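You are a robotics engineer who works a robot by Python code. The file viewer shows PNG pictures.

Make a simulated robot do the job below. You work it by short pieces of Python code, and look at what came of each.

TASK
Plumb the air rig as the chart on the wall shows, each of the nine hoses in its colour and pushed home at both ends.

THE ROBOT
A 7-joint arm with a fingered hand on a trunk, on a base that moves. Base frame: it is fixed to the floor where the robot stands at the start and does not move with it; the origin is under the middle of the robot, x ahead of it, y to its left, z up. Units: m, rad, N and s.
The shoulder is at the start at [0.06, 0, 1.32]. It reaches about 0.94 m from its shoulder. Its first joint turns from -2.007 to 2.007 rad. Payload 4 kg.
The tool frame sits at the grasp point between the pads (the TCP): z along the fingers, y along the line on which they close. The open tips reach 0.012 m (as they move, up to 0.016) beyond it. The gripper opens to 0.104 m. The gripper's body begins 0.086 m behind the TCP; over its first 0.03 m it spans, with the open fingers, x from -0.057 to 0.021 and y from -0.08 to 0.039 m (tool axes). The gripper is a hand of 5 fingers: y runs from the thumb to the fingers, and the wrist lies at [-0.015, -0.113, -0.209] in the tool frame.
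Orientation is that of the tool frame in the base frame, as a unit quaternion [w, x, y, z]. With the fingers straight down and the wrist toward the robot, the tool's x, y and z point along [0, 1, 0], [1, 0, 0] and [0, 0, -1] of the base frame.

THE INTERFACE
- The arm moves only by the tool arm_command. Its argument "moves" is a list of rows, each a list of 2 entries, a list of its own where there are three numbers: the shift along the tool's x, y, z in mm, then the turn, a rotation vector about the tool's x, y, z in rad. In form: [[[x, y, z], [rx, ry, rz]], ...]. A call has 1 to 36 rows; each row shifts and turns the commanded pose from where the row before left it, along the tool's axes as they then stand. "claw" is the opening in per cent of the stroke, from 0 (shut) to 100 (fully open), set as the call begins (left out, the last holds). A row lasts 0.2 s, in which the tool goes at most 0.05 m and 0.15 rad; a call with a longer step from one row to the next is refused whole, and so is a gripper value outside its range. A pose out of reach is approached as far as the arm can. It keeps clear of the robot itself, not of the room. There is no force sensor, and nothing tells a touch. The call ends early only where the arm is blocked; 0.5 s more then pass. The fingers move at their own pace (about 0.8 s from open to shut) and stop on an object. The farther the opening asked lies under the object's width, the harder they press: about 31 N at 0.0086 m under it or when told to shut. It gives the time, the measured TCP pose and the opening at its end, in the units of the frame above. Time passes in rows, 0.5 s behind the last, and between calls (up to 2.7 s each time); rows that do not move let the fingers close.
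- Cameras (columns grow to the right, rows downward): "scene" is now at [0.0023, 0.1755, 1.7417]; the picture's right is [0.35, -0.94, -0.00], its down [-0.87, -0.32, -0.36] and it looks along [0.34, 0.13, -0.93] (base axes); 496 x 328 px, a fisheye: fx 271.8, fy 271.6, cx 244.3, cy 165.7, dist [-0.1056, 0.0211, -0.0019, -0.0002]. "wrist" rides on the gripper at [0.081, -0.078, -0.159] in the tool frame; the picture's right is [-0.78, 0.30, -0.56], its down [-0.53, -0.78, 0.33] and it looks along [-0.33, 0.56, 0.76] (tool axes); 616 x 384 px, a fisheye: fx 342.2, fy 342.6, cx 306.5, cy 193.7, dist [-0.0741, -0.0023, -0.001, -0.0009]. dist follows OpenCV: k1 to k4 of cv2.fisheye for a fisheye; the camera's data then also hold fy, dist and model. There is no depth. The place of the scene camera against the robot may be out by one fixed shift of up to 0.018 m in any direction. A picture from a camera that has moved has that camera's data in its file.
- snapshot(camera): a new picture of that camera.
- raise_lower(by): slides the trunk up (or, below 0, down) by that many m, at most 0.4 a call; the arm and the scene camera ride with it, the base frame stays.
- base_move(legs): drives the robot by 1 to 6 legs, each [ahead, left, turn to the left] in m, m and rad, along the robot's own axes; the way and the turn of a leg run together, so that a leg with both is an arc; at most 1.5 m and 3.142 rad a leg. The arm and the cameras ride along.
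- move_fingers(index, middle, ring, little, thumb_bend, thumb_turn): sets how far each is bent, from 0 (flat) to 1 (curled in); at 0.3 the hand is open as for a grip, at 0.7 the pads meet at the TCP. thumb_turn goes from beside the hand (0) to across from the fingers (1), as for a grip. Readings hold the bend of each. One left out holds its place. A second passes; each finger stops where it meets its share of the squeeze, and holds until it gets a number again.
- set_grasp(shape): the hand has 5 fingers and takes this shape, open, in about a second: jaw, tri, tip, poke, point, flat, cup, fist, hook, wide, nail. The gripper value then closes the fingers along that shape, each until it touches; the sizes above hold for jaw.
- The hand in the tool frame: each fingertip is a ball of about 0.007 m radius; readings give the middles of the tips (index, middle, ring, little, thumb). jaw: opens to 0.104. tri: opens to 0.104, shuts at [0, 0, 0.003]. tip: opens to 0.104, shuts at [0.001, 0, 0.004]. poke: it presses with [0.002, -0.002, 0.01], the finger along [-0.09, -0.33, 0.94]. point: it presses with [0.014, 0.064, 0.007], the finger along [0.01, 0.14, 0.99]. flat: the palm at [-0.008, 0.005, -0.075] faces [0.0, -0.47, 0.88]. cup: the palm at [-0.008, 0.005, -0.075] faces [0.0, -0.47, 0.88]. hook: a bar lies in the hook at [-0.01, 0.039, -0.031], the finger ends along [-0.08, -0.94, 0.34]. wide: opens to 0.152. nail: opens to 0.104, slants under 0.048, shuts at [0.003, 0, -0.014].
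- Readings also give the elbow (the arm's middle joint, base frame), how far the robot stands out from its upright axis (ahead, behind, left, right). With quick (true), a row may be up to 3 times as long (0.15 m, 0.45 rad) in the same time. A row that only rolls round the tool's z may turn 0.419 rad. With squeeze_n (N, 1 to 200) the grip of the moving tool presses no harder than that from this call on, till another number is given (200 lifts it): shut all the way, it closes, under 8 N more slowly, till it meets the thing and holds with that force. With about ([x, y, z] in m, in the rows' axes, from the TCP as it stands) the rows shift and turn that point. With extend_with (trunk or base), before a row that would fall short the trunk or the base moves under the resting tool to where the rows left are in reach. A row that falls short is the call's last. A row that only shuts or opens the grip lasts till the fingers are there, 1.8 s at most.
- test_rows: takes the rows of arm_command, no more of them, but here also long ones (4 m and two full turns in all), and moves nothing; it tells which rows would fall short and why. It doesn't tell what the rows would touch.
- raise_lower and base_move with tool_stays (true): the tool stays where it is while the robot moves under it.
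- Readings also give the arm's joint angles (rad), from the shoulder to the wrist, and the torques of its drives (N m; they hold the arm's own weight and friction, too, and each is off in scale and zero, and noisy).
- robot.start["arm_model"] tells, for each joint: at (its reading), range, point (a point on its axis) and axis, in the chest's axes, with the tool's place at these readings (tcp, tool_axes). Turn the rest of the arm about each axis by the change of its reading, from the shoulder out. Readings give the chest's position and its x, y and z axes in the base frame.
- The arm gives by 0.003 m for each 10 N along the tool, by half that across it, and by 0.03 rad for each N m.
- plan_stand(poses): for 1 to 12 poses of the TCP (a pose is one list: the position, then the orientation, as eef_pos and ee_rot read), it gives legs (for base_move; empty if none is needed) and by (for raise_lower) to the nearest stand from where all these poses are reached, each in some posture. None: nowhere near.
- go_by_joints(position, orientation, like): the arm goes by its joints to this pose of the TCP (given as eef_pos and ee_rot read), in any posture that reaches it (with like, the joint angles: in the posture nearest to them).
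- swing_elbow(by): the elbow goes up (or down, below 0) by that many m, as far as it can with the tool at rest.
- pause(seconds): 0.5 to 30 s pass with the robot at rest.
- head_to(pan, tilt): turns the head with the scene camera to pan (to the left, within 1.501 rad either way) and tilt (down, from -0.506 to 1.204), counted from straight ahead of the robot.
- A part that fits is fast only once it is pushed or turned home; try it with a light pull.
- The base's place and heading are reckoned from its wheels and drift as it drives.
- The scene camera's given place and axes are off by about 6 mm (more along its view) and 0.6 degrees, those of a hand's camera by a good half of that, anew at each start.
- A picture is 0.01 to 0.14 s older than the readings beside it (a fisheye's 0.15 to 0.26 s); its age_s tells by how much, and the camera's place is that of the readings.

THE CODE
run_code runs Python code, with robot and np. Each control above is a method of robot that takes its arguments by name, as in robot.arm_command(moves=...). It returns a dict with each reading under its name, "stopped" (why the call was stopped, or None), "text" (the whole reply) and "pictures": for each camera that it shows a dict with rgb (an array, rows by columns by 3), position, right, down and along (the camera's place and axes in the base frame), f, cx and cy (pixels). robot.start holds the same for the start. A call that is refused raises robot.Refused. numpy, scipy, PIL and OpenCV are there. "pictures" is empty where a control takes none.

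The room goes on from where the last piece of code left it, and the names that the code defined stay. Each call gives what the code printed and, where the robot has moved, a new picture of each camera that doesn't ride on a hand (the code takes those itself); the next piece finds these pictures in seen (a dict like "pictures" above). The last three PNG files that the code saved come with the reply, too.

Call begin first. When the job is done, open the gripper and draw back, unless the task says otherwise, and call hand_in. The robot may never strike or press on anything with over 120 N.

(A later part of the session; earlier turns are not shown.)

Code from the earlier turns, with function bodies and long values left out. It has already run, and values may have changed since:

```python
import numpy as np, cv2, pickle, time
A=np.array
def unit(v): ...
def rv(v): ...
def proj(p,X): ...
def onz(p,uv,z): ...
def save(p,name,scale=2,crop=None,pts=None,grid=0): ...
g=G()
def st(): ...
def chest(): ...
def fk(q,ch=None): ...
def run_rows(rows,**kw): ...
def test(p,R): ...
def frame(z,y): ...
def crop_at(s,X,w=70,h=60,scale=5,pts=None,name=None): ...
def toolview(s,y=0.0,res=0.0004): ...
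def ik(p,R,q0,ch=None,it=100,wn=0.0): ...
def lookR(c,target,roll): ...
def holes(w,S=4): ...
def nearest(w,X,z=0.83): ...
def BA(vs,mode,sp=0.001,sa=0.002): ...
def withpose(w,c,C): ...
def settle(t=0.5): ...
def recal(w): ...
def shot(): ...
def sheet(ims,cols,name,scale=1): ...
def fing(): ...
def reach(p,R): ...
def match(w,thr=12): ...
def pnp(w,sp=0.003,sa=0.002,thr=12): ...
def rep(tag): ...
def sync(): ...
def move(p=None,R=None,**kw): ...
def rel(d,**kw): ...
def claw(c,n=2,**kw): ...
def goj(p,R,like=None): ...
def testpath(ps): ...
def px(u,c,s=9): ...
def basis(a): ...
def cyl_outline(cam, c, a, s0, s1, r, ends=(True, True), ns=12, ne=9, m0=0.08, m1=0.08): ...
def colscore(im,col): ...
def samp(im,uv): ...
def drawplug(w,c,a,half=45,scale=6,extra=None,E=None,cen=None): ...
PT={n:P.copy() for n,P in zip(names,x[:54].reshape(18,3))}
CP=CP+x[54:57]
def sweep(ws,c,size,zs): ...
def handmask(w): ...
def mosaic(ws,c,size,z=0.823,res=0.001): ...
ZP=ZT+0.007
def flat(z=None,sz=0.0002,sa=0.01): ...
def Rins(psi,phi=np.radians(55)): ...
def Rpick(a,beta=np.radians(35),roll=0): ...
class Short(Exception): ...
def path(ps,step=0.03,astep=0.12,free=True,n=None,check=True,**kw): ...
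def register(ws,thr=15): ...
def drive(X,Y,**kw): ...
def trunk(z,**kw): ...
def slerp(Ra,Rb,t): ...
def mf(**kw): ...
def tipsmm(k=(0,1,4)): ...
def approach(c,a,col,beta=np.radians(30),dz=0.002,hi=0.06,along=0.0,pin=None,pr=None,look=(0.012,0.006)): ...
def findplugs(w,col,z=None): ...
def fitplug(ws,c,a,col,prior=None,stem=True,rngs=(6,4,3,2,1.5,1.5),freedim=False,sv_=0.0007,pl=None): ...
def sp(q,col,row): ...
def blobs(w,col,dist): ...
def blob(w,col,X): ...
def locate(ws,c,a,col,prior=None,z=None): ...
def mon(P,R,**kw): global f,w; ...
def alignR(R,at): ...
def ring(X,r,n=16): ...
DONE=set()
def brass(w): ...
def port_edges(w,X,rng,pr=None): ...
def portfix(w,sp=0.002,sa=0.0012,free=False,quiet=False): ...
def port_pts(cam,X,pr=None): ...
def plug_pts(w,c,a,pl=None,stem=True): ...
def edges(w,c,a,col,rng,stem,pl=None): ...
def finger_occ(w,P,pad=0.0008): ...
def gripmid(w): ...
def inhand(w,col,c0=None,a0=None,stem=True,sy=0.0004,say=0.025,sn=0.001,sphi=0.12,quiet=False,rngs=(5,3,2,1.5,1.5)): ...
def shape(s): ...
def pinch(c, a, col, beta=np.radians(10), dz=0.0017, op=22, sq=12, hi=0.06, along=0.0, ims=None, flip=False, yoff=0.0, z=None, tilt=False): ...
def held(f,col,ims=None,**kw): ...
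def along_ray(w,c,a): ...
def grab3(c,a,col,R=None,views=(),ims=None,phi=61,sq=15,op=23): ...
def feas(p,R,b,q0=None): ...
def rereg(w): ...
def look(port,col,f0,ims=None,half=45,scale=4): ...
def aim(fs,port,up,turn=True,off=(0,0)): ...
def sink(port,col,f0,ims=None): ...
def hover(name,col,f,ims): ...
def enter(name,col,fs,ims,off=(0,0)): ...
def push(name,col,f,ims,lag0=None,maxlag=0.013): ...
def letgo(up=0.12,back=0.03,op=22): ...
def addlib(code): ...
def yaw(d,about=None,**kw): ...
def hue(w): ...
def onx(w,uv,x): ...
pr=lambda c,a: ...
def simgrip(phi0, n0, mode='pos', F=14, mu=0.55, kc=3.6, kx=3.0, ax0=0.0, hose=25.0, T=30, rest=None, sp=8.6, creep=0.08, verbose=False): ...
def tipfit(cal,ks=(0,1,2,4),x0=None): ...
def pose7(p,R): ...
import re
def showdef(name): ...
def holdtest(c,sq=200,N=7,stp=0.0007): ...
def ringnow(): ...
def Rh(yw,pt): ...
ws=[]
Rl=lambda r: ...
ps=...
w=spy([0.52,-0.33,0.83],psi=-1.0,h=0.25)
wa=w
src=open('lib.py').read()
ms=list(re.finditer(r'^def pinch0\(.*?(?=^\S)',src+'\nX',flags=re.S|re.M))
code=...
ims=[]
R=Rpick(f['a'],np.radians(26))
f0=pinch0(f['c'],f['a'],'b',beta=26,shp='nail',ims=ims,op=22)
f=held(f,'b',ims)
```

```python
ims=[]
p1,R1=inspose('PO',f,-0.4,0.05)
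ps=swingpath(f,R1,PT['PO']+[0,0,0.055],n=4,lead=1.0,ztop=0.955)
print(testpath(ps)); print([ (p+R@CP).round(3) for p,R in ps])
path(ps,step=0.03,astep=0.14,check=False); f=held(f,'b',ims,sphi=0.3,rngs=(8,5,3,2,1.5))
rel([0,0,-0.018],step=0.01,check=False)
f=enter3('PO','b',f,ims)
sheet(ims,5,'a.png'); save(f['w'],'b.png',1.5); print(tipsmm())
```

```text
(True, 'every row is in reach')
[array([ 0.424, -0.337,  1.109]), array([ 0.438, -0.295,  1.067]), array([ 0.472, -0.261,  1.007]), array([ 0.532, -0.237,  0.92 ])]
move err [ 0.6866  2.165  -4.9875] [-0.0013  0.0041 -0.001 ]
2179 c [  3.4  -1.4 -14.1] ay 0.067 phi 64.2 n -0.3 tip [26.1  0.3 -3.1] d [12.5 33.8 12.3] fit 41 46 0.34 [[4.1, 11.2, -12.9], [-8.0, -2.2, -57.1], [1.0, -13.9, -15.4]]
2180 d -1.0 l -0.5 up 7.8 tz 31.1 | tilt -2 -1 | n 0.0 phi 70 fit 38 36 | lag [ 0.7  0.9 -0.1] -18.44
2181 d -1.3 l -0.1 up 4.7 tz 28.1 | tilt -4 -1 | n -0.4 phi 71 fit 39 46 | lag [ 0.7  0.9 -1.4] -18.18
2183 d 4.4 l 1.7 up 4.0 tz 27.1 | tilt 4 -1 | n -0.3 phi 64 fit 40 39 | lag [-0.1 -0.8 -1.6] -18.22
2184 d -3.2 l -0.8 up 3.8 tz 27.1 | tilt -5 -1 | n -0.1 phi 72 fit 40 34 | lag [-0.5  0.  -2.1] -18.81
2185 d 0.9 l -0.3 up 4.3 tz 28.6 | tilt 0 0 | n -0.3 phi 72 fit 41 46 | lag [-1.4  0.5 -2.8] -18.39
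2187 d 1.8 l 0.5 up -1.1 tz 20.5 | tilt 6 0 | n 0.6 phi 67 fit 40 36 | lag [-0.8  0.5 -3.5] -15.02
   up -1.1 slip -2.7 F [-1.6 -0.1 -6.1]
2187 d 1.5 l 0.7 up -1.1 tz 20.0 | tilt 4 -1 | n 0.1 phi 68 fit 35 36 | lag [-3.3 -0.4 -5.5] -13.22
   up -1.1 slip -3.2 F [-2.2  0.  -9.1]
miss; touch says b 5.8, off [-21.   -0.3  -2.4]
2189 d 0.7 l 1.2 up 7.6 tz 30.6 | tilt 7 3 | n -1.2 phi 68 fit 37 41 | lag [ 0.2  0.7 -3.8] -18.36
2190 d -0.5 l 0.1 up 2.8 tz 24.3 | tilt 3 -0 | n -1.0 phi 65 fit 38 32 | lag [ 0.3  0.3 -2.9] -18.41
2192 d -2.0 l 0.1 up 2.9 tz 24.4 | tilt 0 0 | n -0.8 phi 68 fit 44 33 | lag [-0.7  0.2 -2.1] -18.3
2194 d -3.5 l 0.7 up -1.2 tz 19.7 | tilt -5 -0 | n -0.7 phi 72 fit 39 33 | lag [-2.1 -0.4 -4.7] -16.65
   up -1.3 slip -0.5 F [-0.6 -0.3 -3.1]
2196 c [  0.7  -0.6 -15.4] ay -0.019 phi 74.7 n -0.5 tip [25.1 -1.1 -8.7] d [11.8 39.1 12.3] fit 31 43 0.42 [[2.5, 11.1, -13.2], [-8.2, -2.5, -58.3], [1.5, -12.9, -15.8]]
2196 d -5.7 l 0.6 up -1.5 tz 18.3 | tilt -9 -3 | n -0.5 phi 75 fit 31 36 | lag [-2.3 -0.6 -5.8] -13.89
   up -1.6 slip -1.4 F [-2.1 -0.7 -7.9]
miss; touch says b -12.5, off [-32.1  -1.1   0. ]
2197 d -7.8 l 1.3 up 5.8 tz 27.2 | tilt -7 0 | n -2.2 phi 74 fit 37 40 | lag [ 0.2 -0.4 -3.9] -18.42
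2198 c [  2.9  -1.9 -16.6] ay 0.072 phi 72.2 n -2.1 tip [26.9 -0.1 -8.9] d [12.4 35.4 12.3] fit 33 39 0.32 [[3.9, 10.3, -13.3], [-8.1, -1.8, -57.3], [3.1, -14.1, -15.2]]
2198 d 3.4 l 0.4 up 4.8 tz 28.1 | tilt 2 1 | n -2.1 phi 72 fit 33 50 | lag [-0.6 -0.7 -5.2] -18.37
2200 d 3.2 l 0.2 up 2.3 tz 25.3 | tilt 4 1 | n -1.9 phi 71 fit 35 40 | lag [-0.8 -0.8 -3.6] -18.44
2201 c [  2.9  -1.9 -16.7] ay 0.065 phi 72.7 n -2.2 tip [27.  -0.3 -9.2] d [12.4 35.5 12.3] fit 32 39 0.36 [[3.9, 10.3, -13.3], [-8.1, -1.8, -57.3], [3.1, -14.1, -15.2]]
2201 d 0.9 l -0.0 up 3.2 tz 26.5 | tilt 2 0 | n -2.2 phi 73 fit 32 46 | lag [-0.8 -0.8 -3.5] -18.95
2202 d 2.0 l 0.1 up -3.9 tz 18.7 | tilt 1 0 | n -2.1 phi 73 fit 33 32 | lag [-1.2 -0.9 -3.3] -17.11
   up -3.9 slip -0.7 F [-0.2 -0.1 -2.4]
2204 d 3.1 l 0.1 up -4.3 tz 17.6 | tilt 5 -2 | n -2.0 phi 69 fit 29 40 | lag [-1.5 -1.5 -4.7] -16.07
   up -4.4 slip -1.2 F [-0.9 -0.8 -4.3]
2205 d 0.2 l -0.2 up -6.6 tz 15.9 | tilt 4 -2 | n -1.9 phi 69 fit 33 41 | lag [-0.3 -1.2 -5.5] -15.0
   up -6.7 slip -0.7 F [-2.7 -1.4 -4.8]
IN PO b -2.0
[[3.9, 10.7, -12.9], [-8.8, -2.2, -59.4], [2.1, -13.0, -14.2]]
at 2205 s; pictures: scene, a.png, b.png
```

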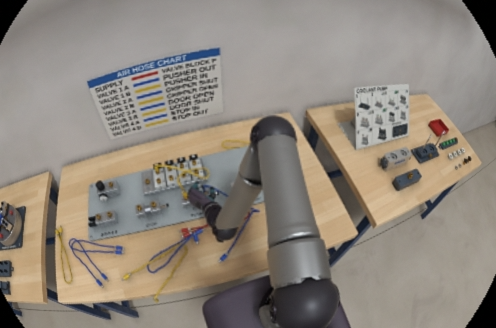

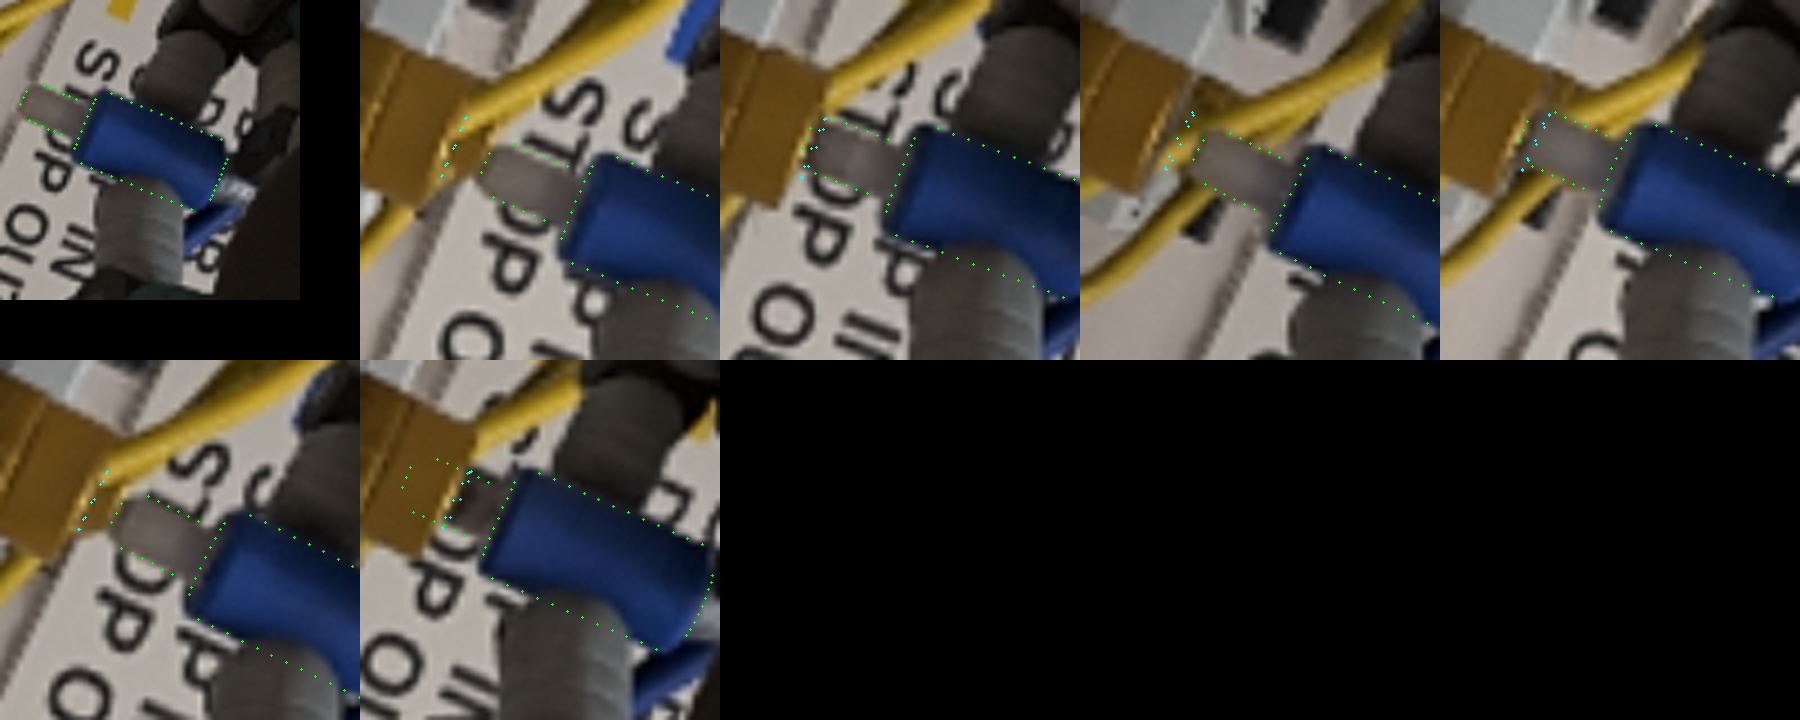

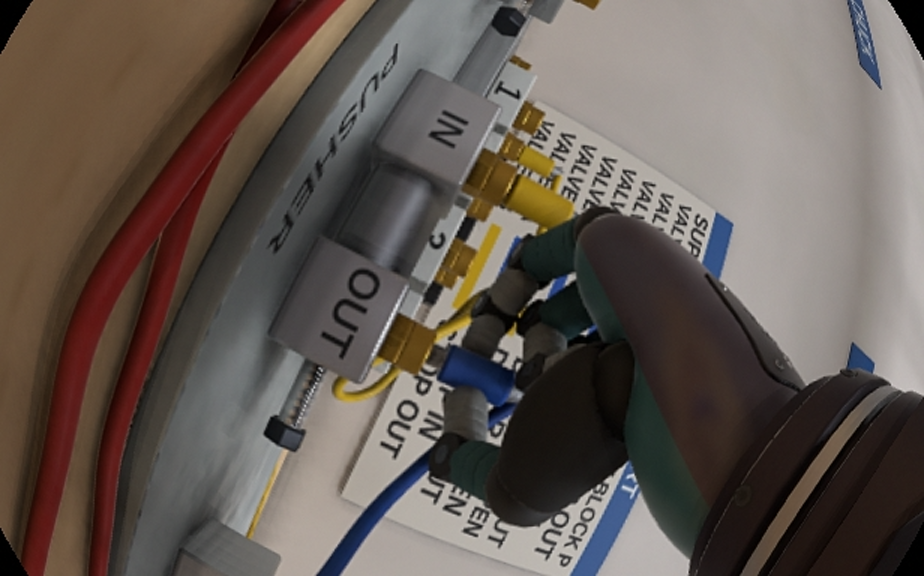

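```python
addlib('''
def pushnow(name,col,f,ims,Fs=(12,18,24,30),sq=31,wig=0.0013,preload=4.0,back=0.035):
    port=PT[name]; DONE.add(name); R=g.cR; y=unit(R[:,1]*[1,1,0]); h=np.cross(y,[0,0,1.]); dp,dw=give([0,0,-preload]); p0=g.cp-dp; Rc=g.cR.copy(); tq0=A(g.last['joint torques'])
    move(p0+dp*0.5,Rc,free=False,check=False,claw=0,squeeze_n=sq,n=2); f=seat(port,col,f,ims); g0=f['gap']; ok=0
    def gripped():
        T=A(g.last['fingertips']); return T[0][1]-T[4][1]>0.015
    for Fd in Fs:
        if not gripped(): print('grip lost',tipsmm()); break
        dp,dw=give([0,0,-Fd]); p=p0+dp-[0,0,0.001+max(g0-f['gap'],0)]; Rw=rv(dw)@Rc
        path([(p,Rw)]+[(p+wig*(h*i+y*j),None) for i,j in ((1,0),(0,1),(-1,0),(0,-1),(0,0))],free=False,check=False,step=0.005); f=seat(port,col,f,ims); print('   F',(force(tq0)-[0,0,preload]).round(1),tipsmm())
        if f['gap']<0.002 and f['n']>12: ok+=1
        if ok and Fd>=18: break
    dz=A([0,0,max(g0-max(f['gap'],0.0007),0)])
    move(p0-dz-[0,0,0.0015],Rc,free=False,check=False,step=0.005); claw(24,3); move(g.cp-R[:,2]*back,None,step=0.01,check=False); f=seat(port,col,f,ims)
    if not(ok and f['gap']<0.003): DONE.discard(name)
    print(name,'HOME' if name in DONE else 'NOT home'); return f
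''')
ims=[]
f=pushnow('PO','b',f,ims)
sheet(ims,5,'c.png')
rel([-0.02,0.0,0.1]); w=spy([0.67,-0.33,0.85],psi=-0.6,h=0.27,px=(200,170)); wa=w; save(w,'a.png',2)
```

```text
2207 gap 5.8 a [ 0.03 -0.1 ] fit 20 0.33 45 grip-c [ 0.3 -1.5 -2.6] lag [ 0.  -0.9 -3.8] tq -17.86 y [ 10.7 -11.6]
2209 gap 2.7 a [ 0.   -0.11] fit 19 0.34 34 grip-c [ 0.1 -1.  -1.2] lag [-3.  -0.7 -7.2] tq -11.73 y [ 11.4 -10.9]
   F [-2.5 -0.8 -9. ] [[4.0, 11.4, -13.1], [-7.1, -2.2, -58.8], [0.7, -10.9, -15.9]]
2211 gap 2.7 a [ 0.01 -0.14] fit 18 0.28 42 grip-c [-0.5 -1.1  0.3] lag [ -4.2  -0.9 -13.2] tq -7.07 y [ 11.7 -11.3]
   F [ -3.1  -1.6 -17.8] [[2.9, 11.7, -13.3], [-7.1, -2.2, -58.8], [-1.0, -11.3, -16.7]]
2213 gap 0.0 a [ 0.02 -0.15] fit 14 0.15 38 grip-c [-0.9  0.   0.6] lag [ -5.5  -1.  -13.5] tq -3.94 y [11.7 -9.6]
   F [ -6.   -0.8 -21.5] [[2.9, 11.7, -13.3], [-7.1, -2.2, -58.8], [-1.8, -9.6, -17.6]]
2217 gap -0.7 a [0.05 0.06] fit 16 0.21 52 grip-c [-28.5  13.9   9.5] lag [-0.   0.  -0.6] tq -17.65 y [ 19.9 -21.4]
PO HOME
at 2222 s; pictures: scene, c.png, a.png
```

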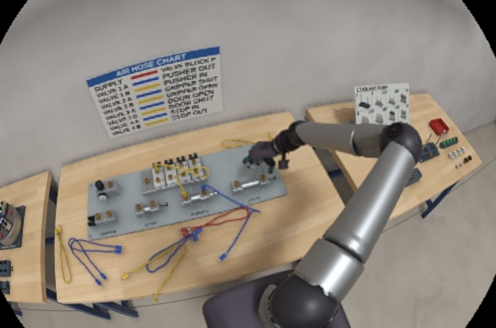

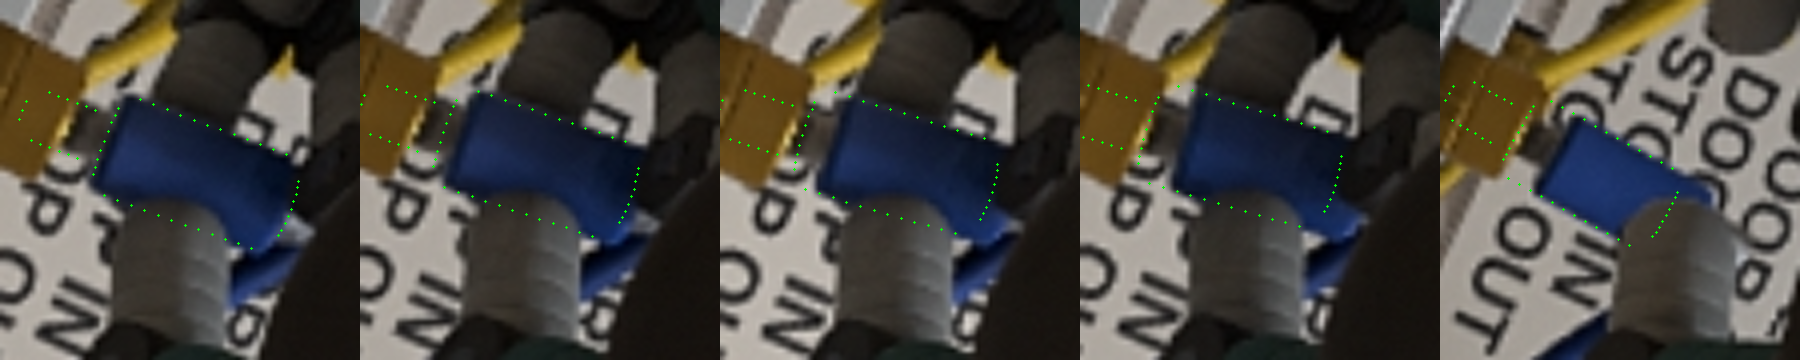

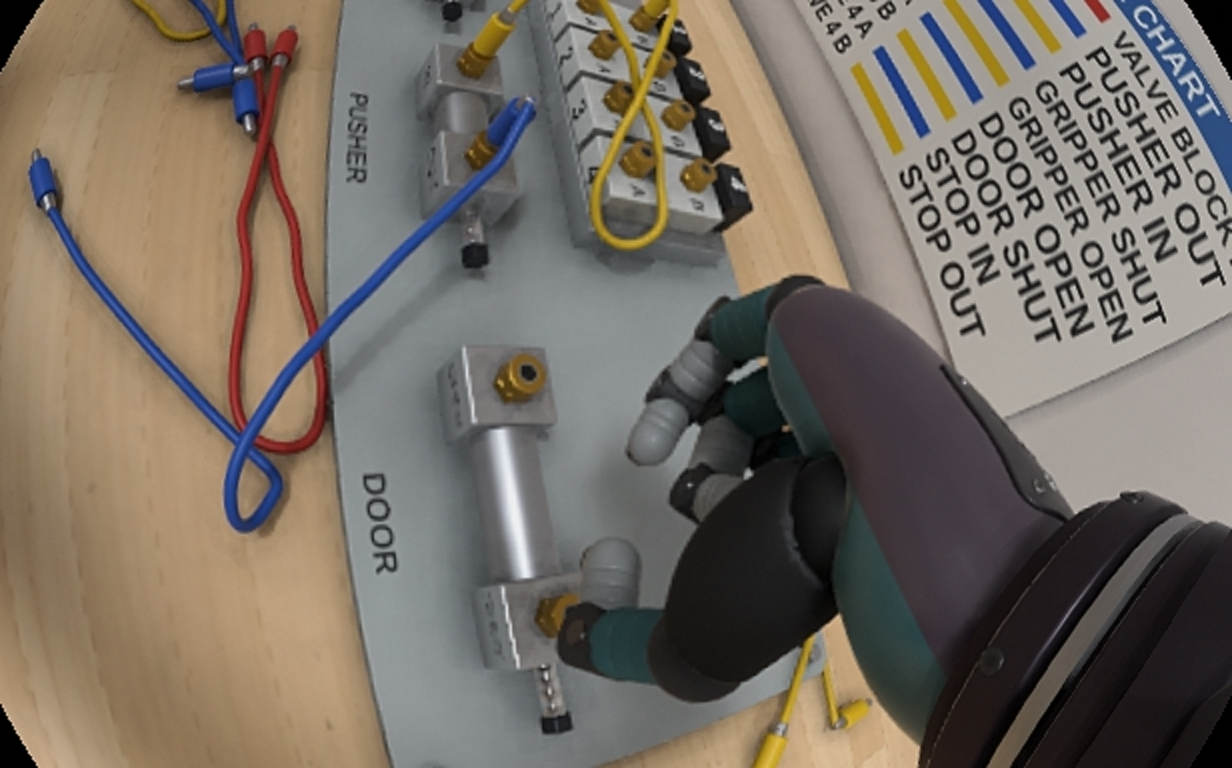

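```python
DONE.discard('PO'); showdef('csmap')
addlib('''
def gapscan(w,port,col):
    u=unit((w['position']-port)*[1,1,0]); l=np.cross([0,0,1.],u); s=np.arange(-0.003,0.022,0.00025); im=w['rgb'].astype(np.float32)
    P=A([port+np.outer(s,[0,0,1.])+u*0.0066+l*k for k in (-0.002,-0.001,0,0.001,0.002)]); uv=proj(w,P.reshape(-1,3)).reshape(5,-1,2); c=samp(im,uv).mean(0); r,g_,b=c.T; t=r+g_+b+12
    sc={'b':np.clip(((b-r)/t-0.04)/0.16,0,1),'r':np.clip(((r-g_)/t-0.2)/0.1,0,1),'y':np.clip(((g_-b)/t-0.2)/0.1,0,1)*np.clip((g_/(r+1)-0.70)/0.06,0,1)}[col]
    k=12; d=A([sc[i:i+k].mean()-sc[max(i-8,0):i].mean() if i>2 else 0 for i in range(len(s)-k)]); i=int(np.argmax(d-0.01*np.arange(len(d))/4))
    return (s[i] if d[i]>0.35 else None)

def seat(port,col,f0,ims=None,rngs=(5,3,2,1.5)):
    w=portfix(shot(),quiet=True); gs=gapscan(w,port,col); c0=f0['c'].copy(); a0=f0['a']
    if gs is not None and gs<0.0135: c0=port+[0,0,gs+0.0128]-a0*[1,1,0]*(gs+0.015); pz=lambda c:[(c[2]-PL['h']-port[2]-gs)/0.0006]
    else: pz=lambda c:[0.]
    f=fitplug([w],c0,a0,col,lambda c,a:np.r_[((c+a*(c[2]-port[2]+0.002))[:2]-port[:2])/0.0003,a[:2]/0.06,pz(c)],stem=False,rngs=rngs)
    f['ct']=w['tR'].T@(f['c']-w['tp']); f['w']=w; f['gap']=f['c'][2]-PL['h']-port[2]; f['lag']=g.cp-w['tp']; g.f=f; f['tq']=g.last['joint torques'][1]; f['gs']=gs
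    gm=w['tp']+w['tR']@gripmid(w); f['rel']=gm-f['c']; f['gm']=gm-port
    print('%.0f gap %.1f scan %s'%(g.last['t'],f['gap']*1000,'-' if gs is None else '%.1f'%(gs*1000)),'a',f['a'][:2].round(2),'fit',f['n'],w['nfix'],'grip-c',(f['rel']*1000).round(1),'tq',f['tq'])
    if ims is not None: ims.append(drawplug(w,f['c'],f['a'],45,4,cen=port+[0,0,0.018]))
    return f
''')
ims=[]
f=push2('PO','b',-0.4,ims=ims,hi=0.03,pull=0,zmin=1.0)
sheet(ims,5,'a.png')
```

```text
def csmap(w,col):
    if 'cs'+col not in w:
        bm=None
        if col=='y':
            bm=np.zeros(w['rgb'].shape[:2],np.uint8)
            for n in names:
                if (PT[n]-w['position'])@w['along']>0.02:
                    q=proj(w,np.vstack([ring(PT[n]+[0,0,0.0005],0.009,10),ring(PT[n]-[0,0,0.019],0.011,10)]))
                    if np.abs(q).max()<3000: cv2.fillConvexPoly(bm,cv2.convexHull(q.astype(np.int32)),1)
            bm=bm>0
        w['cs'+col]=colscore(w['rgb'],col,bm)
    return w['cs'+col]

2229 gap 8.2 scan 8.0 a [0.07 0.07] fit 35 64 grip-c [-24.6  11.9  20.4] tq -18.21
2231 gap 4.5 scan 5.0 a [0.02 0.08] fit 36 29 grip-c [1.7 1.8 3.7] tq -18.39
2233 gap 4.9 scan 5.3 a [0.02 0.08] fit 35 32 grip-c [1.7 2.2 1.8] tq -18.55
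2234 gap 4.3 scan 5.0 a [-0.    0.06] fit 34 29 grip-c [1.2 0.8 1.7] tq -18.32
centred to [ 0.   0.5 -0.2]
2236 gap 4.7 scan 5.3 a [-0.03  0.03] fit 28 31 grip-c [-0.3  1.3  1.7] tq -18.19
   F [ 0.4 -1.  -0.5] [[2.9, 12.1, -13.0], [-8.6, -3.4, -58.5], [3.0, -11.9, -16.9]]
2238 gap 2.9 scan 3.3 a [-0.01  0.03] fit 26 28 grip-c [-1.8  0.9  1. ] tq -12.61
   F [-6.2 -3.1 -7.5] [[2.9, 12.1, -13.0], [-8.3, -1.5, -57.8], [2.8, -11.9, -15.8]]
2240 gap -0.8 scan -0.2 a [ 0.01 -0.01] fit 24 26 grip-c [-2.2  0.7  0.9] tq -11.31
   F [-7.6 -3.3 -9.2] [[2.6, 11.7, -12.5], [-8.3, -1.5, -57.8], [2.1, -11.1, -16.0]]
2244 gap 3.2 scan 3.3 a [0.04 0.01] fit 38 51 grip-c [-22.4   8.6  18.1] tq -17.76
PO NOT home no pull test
at 2245 s; pictures: scene, a.png
```

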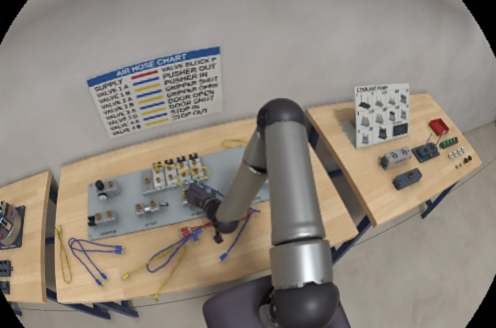

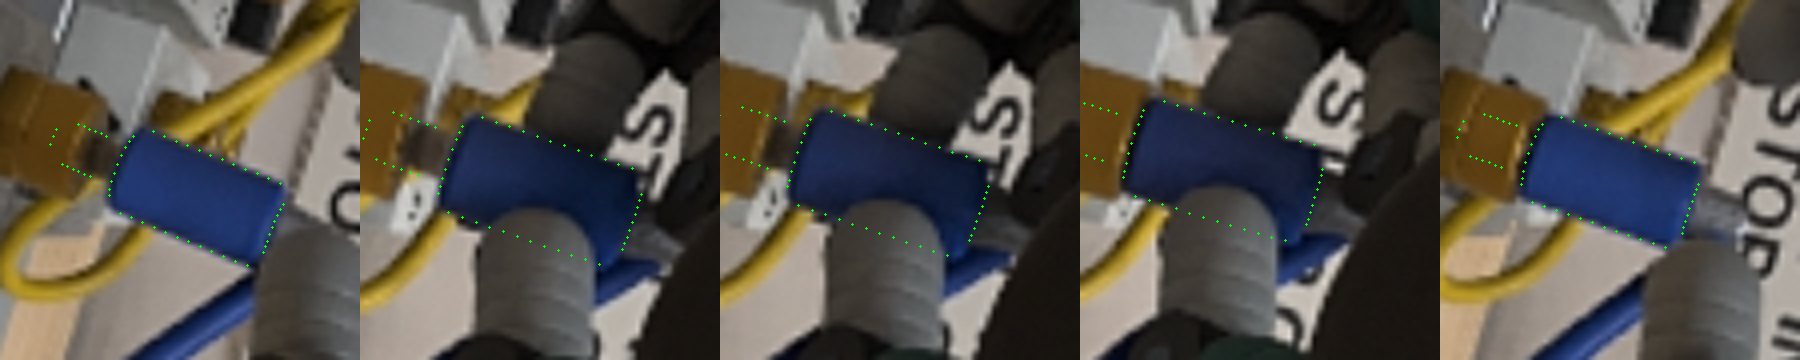

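```python
addlib('''
def gapscan(w,port,col,full=False):
    u=unit((w['position']-port)*[1,1,0]); l=np.cross([0,0,1.],u); s=np.arange(-0.009,0.022,0.0002); im=w['rgb'].astype(np.float32)
    P=A([port+np.outer(s,[0,0,1.])+u*0.0066+l*k for k in (-0.002,-0.001,0,0.001,0.002)]); uv=proj(w,P.reshape(-1,3)).reshape(5,-1,2); c=samp(im,uv).mean(0); r,g_,b=c.T; t=r+g_+b+12
    gr=g_/(r+1); i0=int(np.searchsorted(s,-0.004)); gb=np.median(gr[5:i0])
    sc={'b':np.clip(((b-r)/t-0.04)/0.16,0,1),'r':np.clip((0.5-gr)/0.15,0,1),'y':np.clip(((g_-b)/t-0.2)/0.1,0,1)*np.clip((gr-gb-0.02)/0.06,0,1)}[col]
    k=15; d=A([sc[i:i+k].mean()-sc[i-8:i].mean() if s[i]>-0.004 else 0 for i in range(len(s)-k)]); i=int(np.argmax(d-0.002*np.arange(len(d))))
    if d[i]<0.35: return (None,None) if full else None
    sat=(r-b)/t; ref=np.median(sat[5:i0]); br=(sat>0.62*ref)&(gr>0.5); j=i0-5
    while j<i and br[j:j+3].any(): j+=1
    return (s[i],s[min(j,i)]) if full else s[i]

def zfix(w,port,col):
    gs,sb=gapscan(w,port,col,True)
    if gs is None: return w,None
    el=max((w['position'][2]-port[2])/np.linalg.norm((w['position']-port)[:2]),0); sb-=min(0.0022*el,gs-sb)*0
    if abs(sb)>0.0045: return w,gs
    q=withpose(w,w['position']-[0,0,sb],camR(w)); q['tp']=w['tp']-[0,0,sb]; q['dzf']=sb; return q,gs-sb

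def seat(port,col,f0,ims=None,rngs=(5,3,2,1.5)):
    w,gs=zfix(portfix(shot(),quiet=True),port,col); c0=f0['c'].copy(); a0=f0['a']
    if gs is not None and gs<0.0135: c0=port+[0,0,gs+0.0128]-a0*[1,1,0]*(gs+0.015); pz=lambda c:[(c[2]-PL['h']-port[2]-gs)/0.0006]
    else: pz=lambda c:[0.]
    f=fitplug([w],c0,a0,col,lambda c,a:np.r_[((c+a*(c[2]-port[2]+0.002))[:2]-port[:2])/0.0003,a[:2]/0.06,pz(c)],stem=False,rngs=rngs)
    f['ct']=w['tR'].T@(f['c']-w['tp']); f['w']=w; f['gap']=f['c'][2]-PL['h']-port[2]; f['lag']=g.cp-w['tp']; g.f=f; f['tq']=g.last['joint torques'][1]; f['gs']=gs
    gm=w['tp']+w['tR']@gripmid(w); f['rel']=gm-f['c']; f['gm']=gm-port
    print('%.0f gap %.1f scan %s dz %.1f'%(g.last['t'],f['gap']*1000,'-' if gs is None else '%.1f'%(gs*1000),w.get('dzf',0)*1000),'a',f['a'][:2].round(2),'fit',f['n'],w['nfix'],'grip-c',(f['rel']*1000).round(1),'tq',f['tq'])
    if ims is not None: ims.append(drawplug(w,f['c'],f['a'],45,4,cen=port+[0,0,0.018]))
    return f
''')
ims=[]; DONE.add('PO')
f=seat(PT['PO'],'b',f,ims); w=f['w']
print(gapscan(w,PT['PI'],'y',True))
w2=levelview('PO',-0.4,up=0.045,hi=0.0,back=0.04); 
for n,c in (('PO','b'),('PI','y'),('1B','y')):
    print(n,gapscan(w2,PT[n],c,True)); u=proj(w2,PT[n]).astype(int); ims.append(cv2.resize(w2['rgb'][u[1]-30:u[1]+30,u[0]-30:u[0]+30],(360,360),interpolation=cv2.INTER_CUBIC))
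sheet(ims,4,'a.png')
```

```text
2245 gap 1.5 scan 1.6 dz 1.8 a [0.04 0.01] fit 38 49 grip-c [-22.5   8.6  18.1] tq -17.84
(np.float64(0.0024000000000000306), np.float64(0.0024000000000000306))
cam [ 0.4889 -0.1975  0.9044]
portfix 40 46 [ 0.2 -0.   0.  -0.  -0.   0.3] sd [0.4 0.1 2. ]
PO (np.float64(-0.00019999999999997624), np.float64(-0.001999999999999981))
PI (np.float64(0.00040000000000002534), np.float64(0.00040000000000002534))
1B (np.float64(-0.0011999999999999789), np.float64(-0.0011999999999999789))
at 2246 s; pictures: scene, a.png
```

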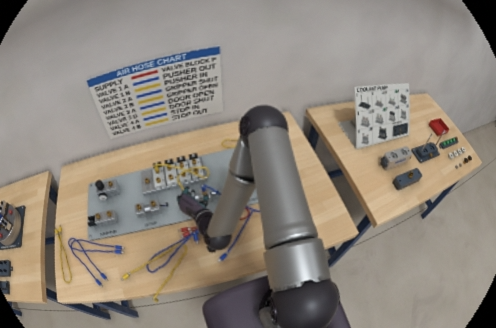

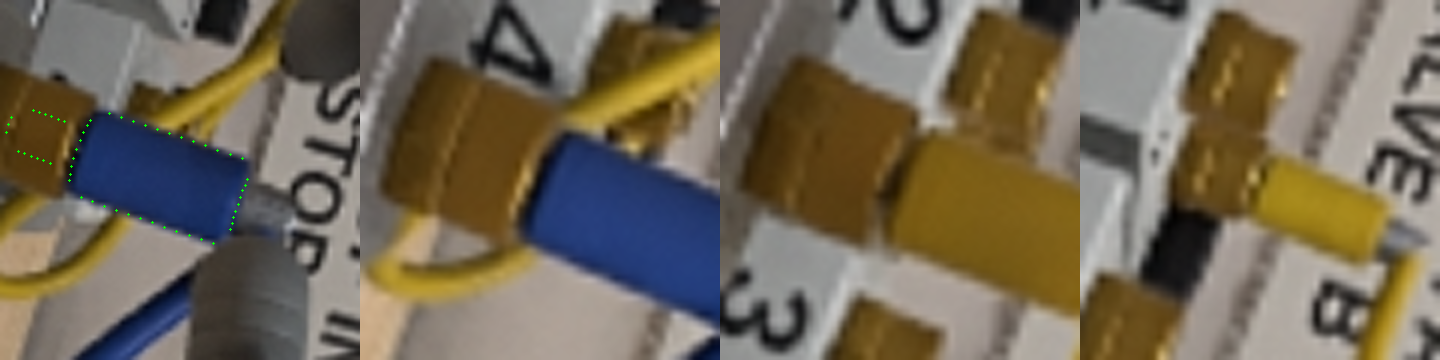

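```python
src=open('lib.py').read(); code=list(re.finditer(r'^def gapscan\(.*?(?=^\S)',src+'\nX',flags=re.S|re.M))[-1].group(0)
addlib(code.replace("br=(sat>0.62*ref)&(gr>0.5)","br=(sat>0.62*ref)&(gr>0.5)&(r>0.78*np.median(r[10:i0]))").replace("br[j:j+3].any()","br[j:j+2].any()"))
for n,c in (('PO','b'),('PI','y'),('1B','y')): print(n,gapscan(w2,PT[n],c,True))
ims=[]
f=push2('PI','y',-0.4,ims=ims,hi=0.02,pull=0,Fs=(18,),f=dict(c=PT['PI']+[0,0,0.0145],a=A([0,0,-1.])))
sheet(ims,5,'c.png')
c=onz(wa,A([21.,89.]),ZP); rel([-0.02,0,0.06]); w=spy(c,psi=-0.8,h=0.22); wa=w; topview(w,c,(0.3,0.2),0.0004,name='b.png'); print(c)
```

```text
PO (np.float64(-0.00019999999999997624), np.float64(-0.001999999999999981))
PI (np.float64(0.00040000000000002534), np.float64(-0.0013999999999999794))
1B (np.float64(-0.0011999999999999789), np.float64(-0.0011999999999999789))
2251 gap 2.0 scan 1.2 dz 1.6 a [ 0.15 -0.03] fit 42 76 grip-c [-24.1  11.8  23.4] tq -18.5
2253 gap 0.9 scan 1.8 dz -0.8 a [-0. -0.] fit 32 28 grip-c [-1.4 -0.7  3.4] tq -18.55
2254 gap 1.2 scan 2.2 dz -0.4 a [ 0.04 -0.01] fit 35 31 grip-c [1.3 0.1 0.5] tq -18.88
2256 gap 0.8 scan 1.8 dz -0.6 a [-0.04 -0.01] fit 35 29 grip-c [-0.9 -0.8  1.8] tq -18.66
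2257 gap 1.2 scan 2.2 dz -1.0 a [ 0.04 -0.01] fit 31 30 grip-c [ 1.1 -0.2  2.8] tq -18.6
centred to [0.9 0.6 0.3]
2260 gap 1.0 scan 1.8 dz -1.8 a [-0.09  0.01] fit 20 26 grip-c [-1.5  0.3  2.6] tq -18.87
   F [ 0.  -2.2 -0.6] [[2.6, 11.0, -13.3], [-7.1, -3.1, -58.4], [2.7, -13.6, -15.4]]
2262 gap 0.6 scan 1.2 dz -1.4 a [-0.06 -0.02] fit 15 26 grip-c [-1.7  0.3  1.5] tq -7.79
   F [ -6.   -2.9 -16. ] [[2.6, 11.0, -13.3], [-7.9, -2.5, -58.8], [0.4, -12.0, -16.1]]
2266 gap 1.4 scan 1.2 dz 1.8 a [ 0.06 -0.01] fit 33 61 grip-c [-21.1   9.2  15.9] tq -18.1
PI HOME no pull test
[ 0.4687 -0.2268  0.8273]
at 2271 s; pictures: scene, c.png, b.png
```

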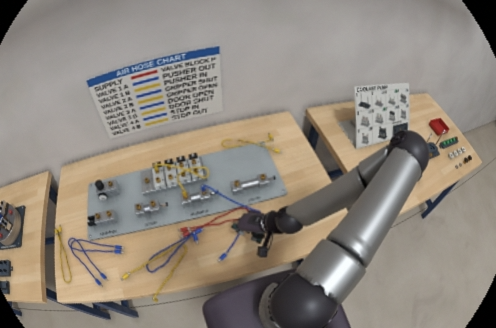

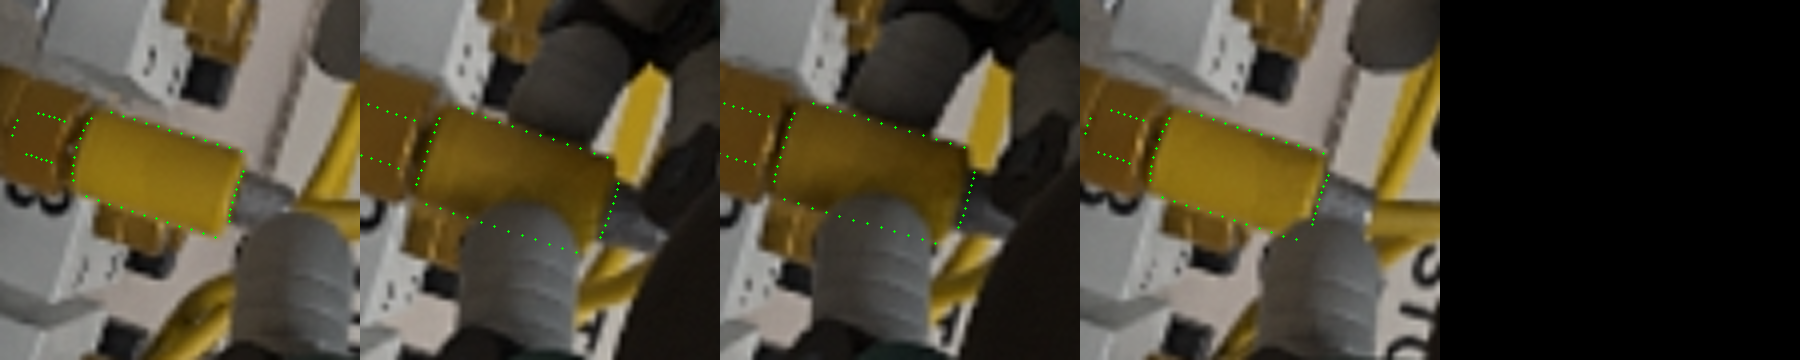

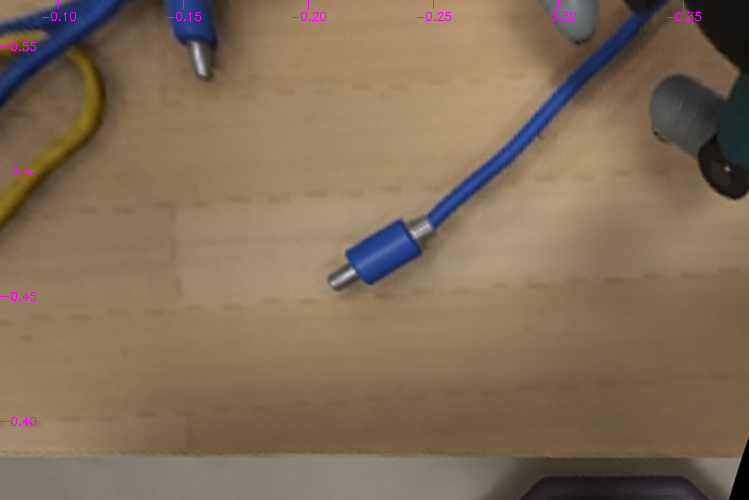

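```python
addlib('''
def remember(f,wt=1.0):
    g.hist.append([np.linalg.norm(f['tipt']-CP),f['at'].copy(),wt,f['tipt'].copy()])

def smooth(f):
    # average depth and axis over the looks of this grip; forget them if the plug has plainly pivoted
    rt=unit(f['tipt']-CP)
    if g.hist:
        d=f['tipt']-g.hist[-1][3]; ax=f['at']; d=d-ax*(d@ax); d=d-unit(rt-ax*(rt@ax))*(d@unit(rt-ax*(rt@ax)))
        if np.linalg.norm(d)>0.0012:
            for h in g.hist: h[2]*=0.15 if np.linalg.norm(d)>0.002 else 0.5
    for h in g.hist: h[2]*=0.9
    remember(f); W=A([h[2] for h in g.hist]); dep=A([h[0] for h in g.hist]); m=W@dep/W.sum(); db=m-dep[-1]
    f['at']=unit(W@A([h[1] for h in g.hist])); f['a']=f['w']['tR']@f['at']; f['tipt']=f['tipt']+rt*db; f['e']=f['e']+f['ray']*db; f['db']=db
    return f

def enter3(name,col,f,ims,tries=5,b=0.0,bs=(-0.002,0.002,-0.004,0.004,0),zcam=0.848):
    port=PT[name]
    def lk(f,**kw):
        global shot
        s0=shot; shot=shotq
        try: return smooth(look(port,col,f,**kw))
        finally: shot=s0
    def pic(f): ims.append(drawplug(f['w'],f['c'],f['a'],40,4.5,extra=ring(port,0.004,10),cen=port+[0,0,0.012]))
    f=lk(f,rngs=(9,6,4,3,2,1.5))
    for tr in range(tries):
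        for k in range(5):
            w=f['w']; e=f['e']+f['ray']*b
            if np.linalg.norm(e[:2])<0.001+0.0002*k and 0.0005<e[2]<0.0055 and abs(f['a'][2])>0.993-0.004*k: break
            Rt=w['tR']
            if abs(f['a'][2])<0.998:
                v=Rot.from_matrix(alignR(Rt,f['at'])@Rt.T).as_rotvec(); m=np.linalg.norm(v); Rn=rv(v*min(1,0.25/m))@Rt
                if (port+[0,0,-0.012]-Rn@f['tipt']+Rn@CP)[2]>zcam or Rn[2,2]<Rt[2,2]: Rt=Rn
            pt=port+[0,0,0.003]-f['ray']*b-Rt@f['tipt']
            if np.linalg.norm(pt-w['tp'])>0.05: raise Short('aim out of bounds')
            p=g.cp+(pt-w['tp'])*[0.9,0.9,1]; Rc=Rt@w['tR'].T@g.cR
            path(([(p+[0,0,0.002],Rc)] if e[2]<0.006 else [])+[(p,Rc)],free=False,step=0.012,astep=0.1,check=False); f=lk(f)
        pic(f); f0=f; e=f['e']+f['ray']*b; p0=g.cp-e*[0.7,0.7,0]; z0=e[2]; miss=False; dp,dw=give([0,0,-1]); print('  try',tr,'b %.1f db %.1f e'%(b*1000,f['db']*1000),(e*1000).round(1))
        for ex in (0.004,0.0065,0.009,0.0115):
            move(p0-[0,0,z0+ex]+dp*[1,1,0]*max(ex-0.004,0)/abs(dp[2])*0.6,None,free=False,check=False,step=0.003); f=lk(f)
            up=(f['e']+f['ray']*b)[2]; F=force(f0['tq']); sl=(f['ct']-f0['ct'])@f0['at']; print('   up %.1f slip %.1f F'%(up*1000,sl*1000),F.round(1))
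            if up<-0.0048: break
            if up>-0.002 and (F[2]<-4.5 or ex>0.006): miss=True; break
        pic(f)
        if not miss and up<-0.003: print('IN',name,'b %.1f'%(b*1000)); f['b']=b; f['F']=F; return f
        nb=(f['e'][2]+0.001)/-f['ray'][2]; print('miss; touch says b %.1f'%(nb*1000))
        b=float(np.clip(nb,b-0.003,b+0.003)) if f['ray'][2]<-0.35 and tr<2 else bs[tr]
        move(p0+[0,0,0.001],None,free=False,check=False,step=0.005); f=lk(f)
    sheet(ims[-10:],5,'a.png'); raise Short('no entry')

def lift(f0,col,ims,c=6,dz=0.06):
    g.hist=[]; claw(c,4,squeeze_n=200); f=held(f0,col,ims)
    rel([0,0,0.012],step=0.006,check=False); f=held(f,col); remember(f)
    rel([0,0,dz],step=0.015,check=False); f=held(f,col,ims,sphi=0.25); smooth(dict(f,e=np.zeros(3),ray=np.zeros(3))); return f
''')
ims=[]
f=findplug(wa,[0.468,-0.23],[-0.5,0.86],'b')
R=Rpick(f['a'],np.radians(28)); goodpose(f['c']+[0,0,0.1],R)
f0=pinch0(f['c'],f['a'],'b',beta=28,shp='nail',ims=ims,op=22)
f=lift(f0,'b',ims)
p1,R1=inspose('1A',f,-0.5,0.05)
ps=swingpath(f,R1,PT['1A']+[-0.16,0.03,0.11],n=3,lead=1.0,ztop=0.97)+[(p1+[0,0,0.03],R1)]
print(testpath(ps)); print([ (p+R@CP).round(3) for p,R in ps])
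path(ps[:3],step=0.03,astep=0.14,check=False); f=held(f,'b',ims,sphi=0.3,rngs=(8,5,3,2,1.5))
path(ps[3:],step=0.03,astep=0.14,check=False); f=held(f,'b',ims,sphi=0.3,rngs=(8,5,3,2,1.5))
sheet(ims,5,'a.png'); save(f['w'],'b.png',1.5)
```

```text
found [ 0.4669 -0.2315  0.8273] [-0.52  0.86 -0.01] 56 0.15
posture [-0.08  1.08 -0.31  2.27 -1.15 -1.11  0.64]
touch after 8 mm, F -2.6, z 0.8132
off y -1.3 ax -0.5 dz -0.1 50
2286 c [  3.4  -1.5 -15.7] ay -0.070 phi 60.9 n -1.1 tip [25.4 -3.2 -3.4] d [12.3 31.3 12.4] fit 42 47 0.28 [[4.0, 10.7, -14.1], [-8.9, -2.9, -58.1], [2.7, -13.8, -14.8]]
2288 c [  3.2  -1.3 -14.9] ay -0.077 phi 60.7 n -0.9 tip [25.2 -3.2 -2.5] d [12.4 30.8 12.5] fit 41 47 0.29 [[3.5, 11.0, -13.1], [-9.3, -2.6, -57.0], [2.7, -13.8, -14.8]]
2290 c [  3.1  -1.3 -14.7] ay -0.079 phi 65.9 n -0.7 tip [26.1 -3.3 -4.4] d [12.4 33.7 12.5] fit 41 41 0.1 [[3.5, 11.0, -13.1], [-9.3, -2.6, -57.0], [2.7, -13.8, -14.8]]
(True, 'every row is in reach')
[array([ 0.394, -0.154,  1.099]), array([ 0.416, -0.068,  1.026]), array([ 0.469, -0.02 ,  0.981]), array([ 0.629, -0.05 ,  0.976])]
2294 c [  0.9  -2.5 -16.2] ay 0.043 phi 39.8 n 0.7 tip [17.1 -1.4  3.2] d [12.1 13.7 12.3] fit 20 25 0.38 [[3.1, 9.7, -13.0], [-9.0, -3.8, -49.4], [4.0, -14.6, -15.3]]
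2296 c [  3.1  -2.2 -14.9] ay 0.107 phi 59.0 n -1.2 tip [24.6  0.5 -2. ] d [11.7 26.8 12. ] fit 12 14 0.35 [[3.3, 9.6, -13.1], [-8.4, -3.8, -53.1], [3.0, -14.2, -13.8]]
Traceback (most recent call last):
  File "code229", line 65, in <module>
    path(ps[3:],step=0.03,astep=0.14,check=False); f=held(f,'b',ims,sphi=0.3,rngs=(8,5,3,2,1.5))
                                                     ~~~~^^^^^^^^^^^^^^^^^^^^^^^^^^^^^^^^^^^^^^^
Short: lost? tips [[3.3, 9.6, -13.1], [-8.4, -3.8, -53.1], [3.0, -14.2, -13.8]]
at 2297 s; pictures: scene, a.png, b.png
```

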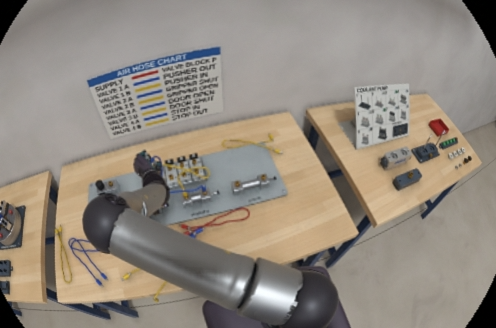

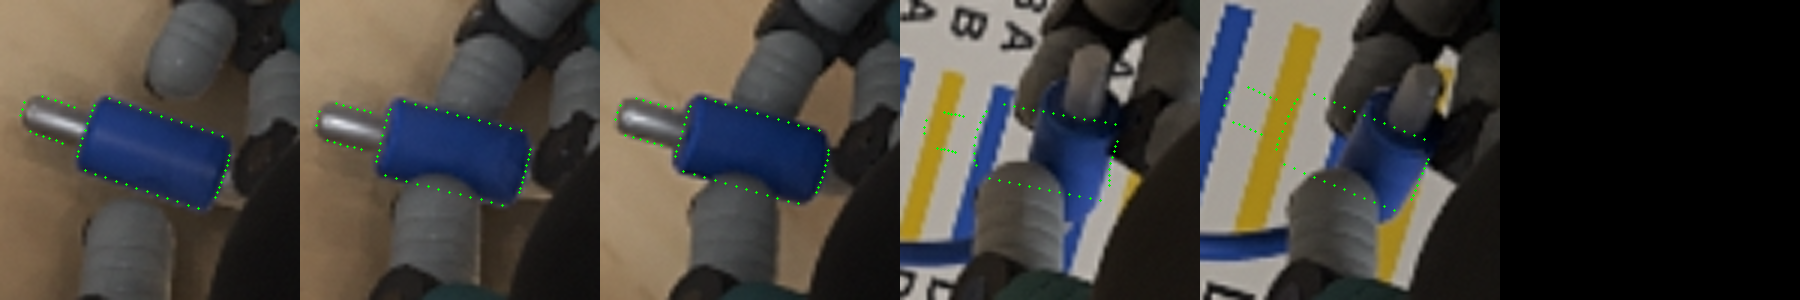

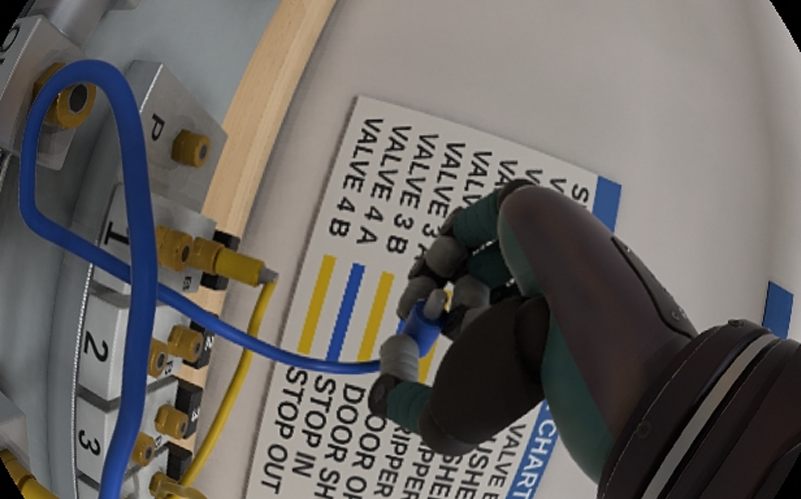

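```python
ws=[]
Rb=Rpick(unit(A([-0.3,0.95,0])),np.radians(10))
pb=[ps[2],ps[1],(A([0.53,-0.2,0.94])-Rb@PNAIL,Rb),(A([0.52,-0.2,0.86])-Rb@PNAIL,Rb)]
print(testpath(pb)); path(pb[:2],step=0.03,astep=0.14,check=False); ws.append(shot()); path(pb[2:],step=0.03,astep=0.14,check=False); ws.append(shot())
claw(24,3); rel([0,0,0.08]); w=spy([0.56,-0.24,0.83],psi=-0.8,h=0.26,px=(200,170)); wa=w; ws.append(w); sheet(ws,2,'a.png',1.4)
```

```text
(True, 'every row is in reach')
at 2308 s; pictures: scene, a.png
```

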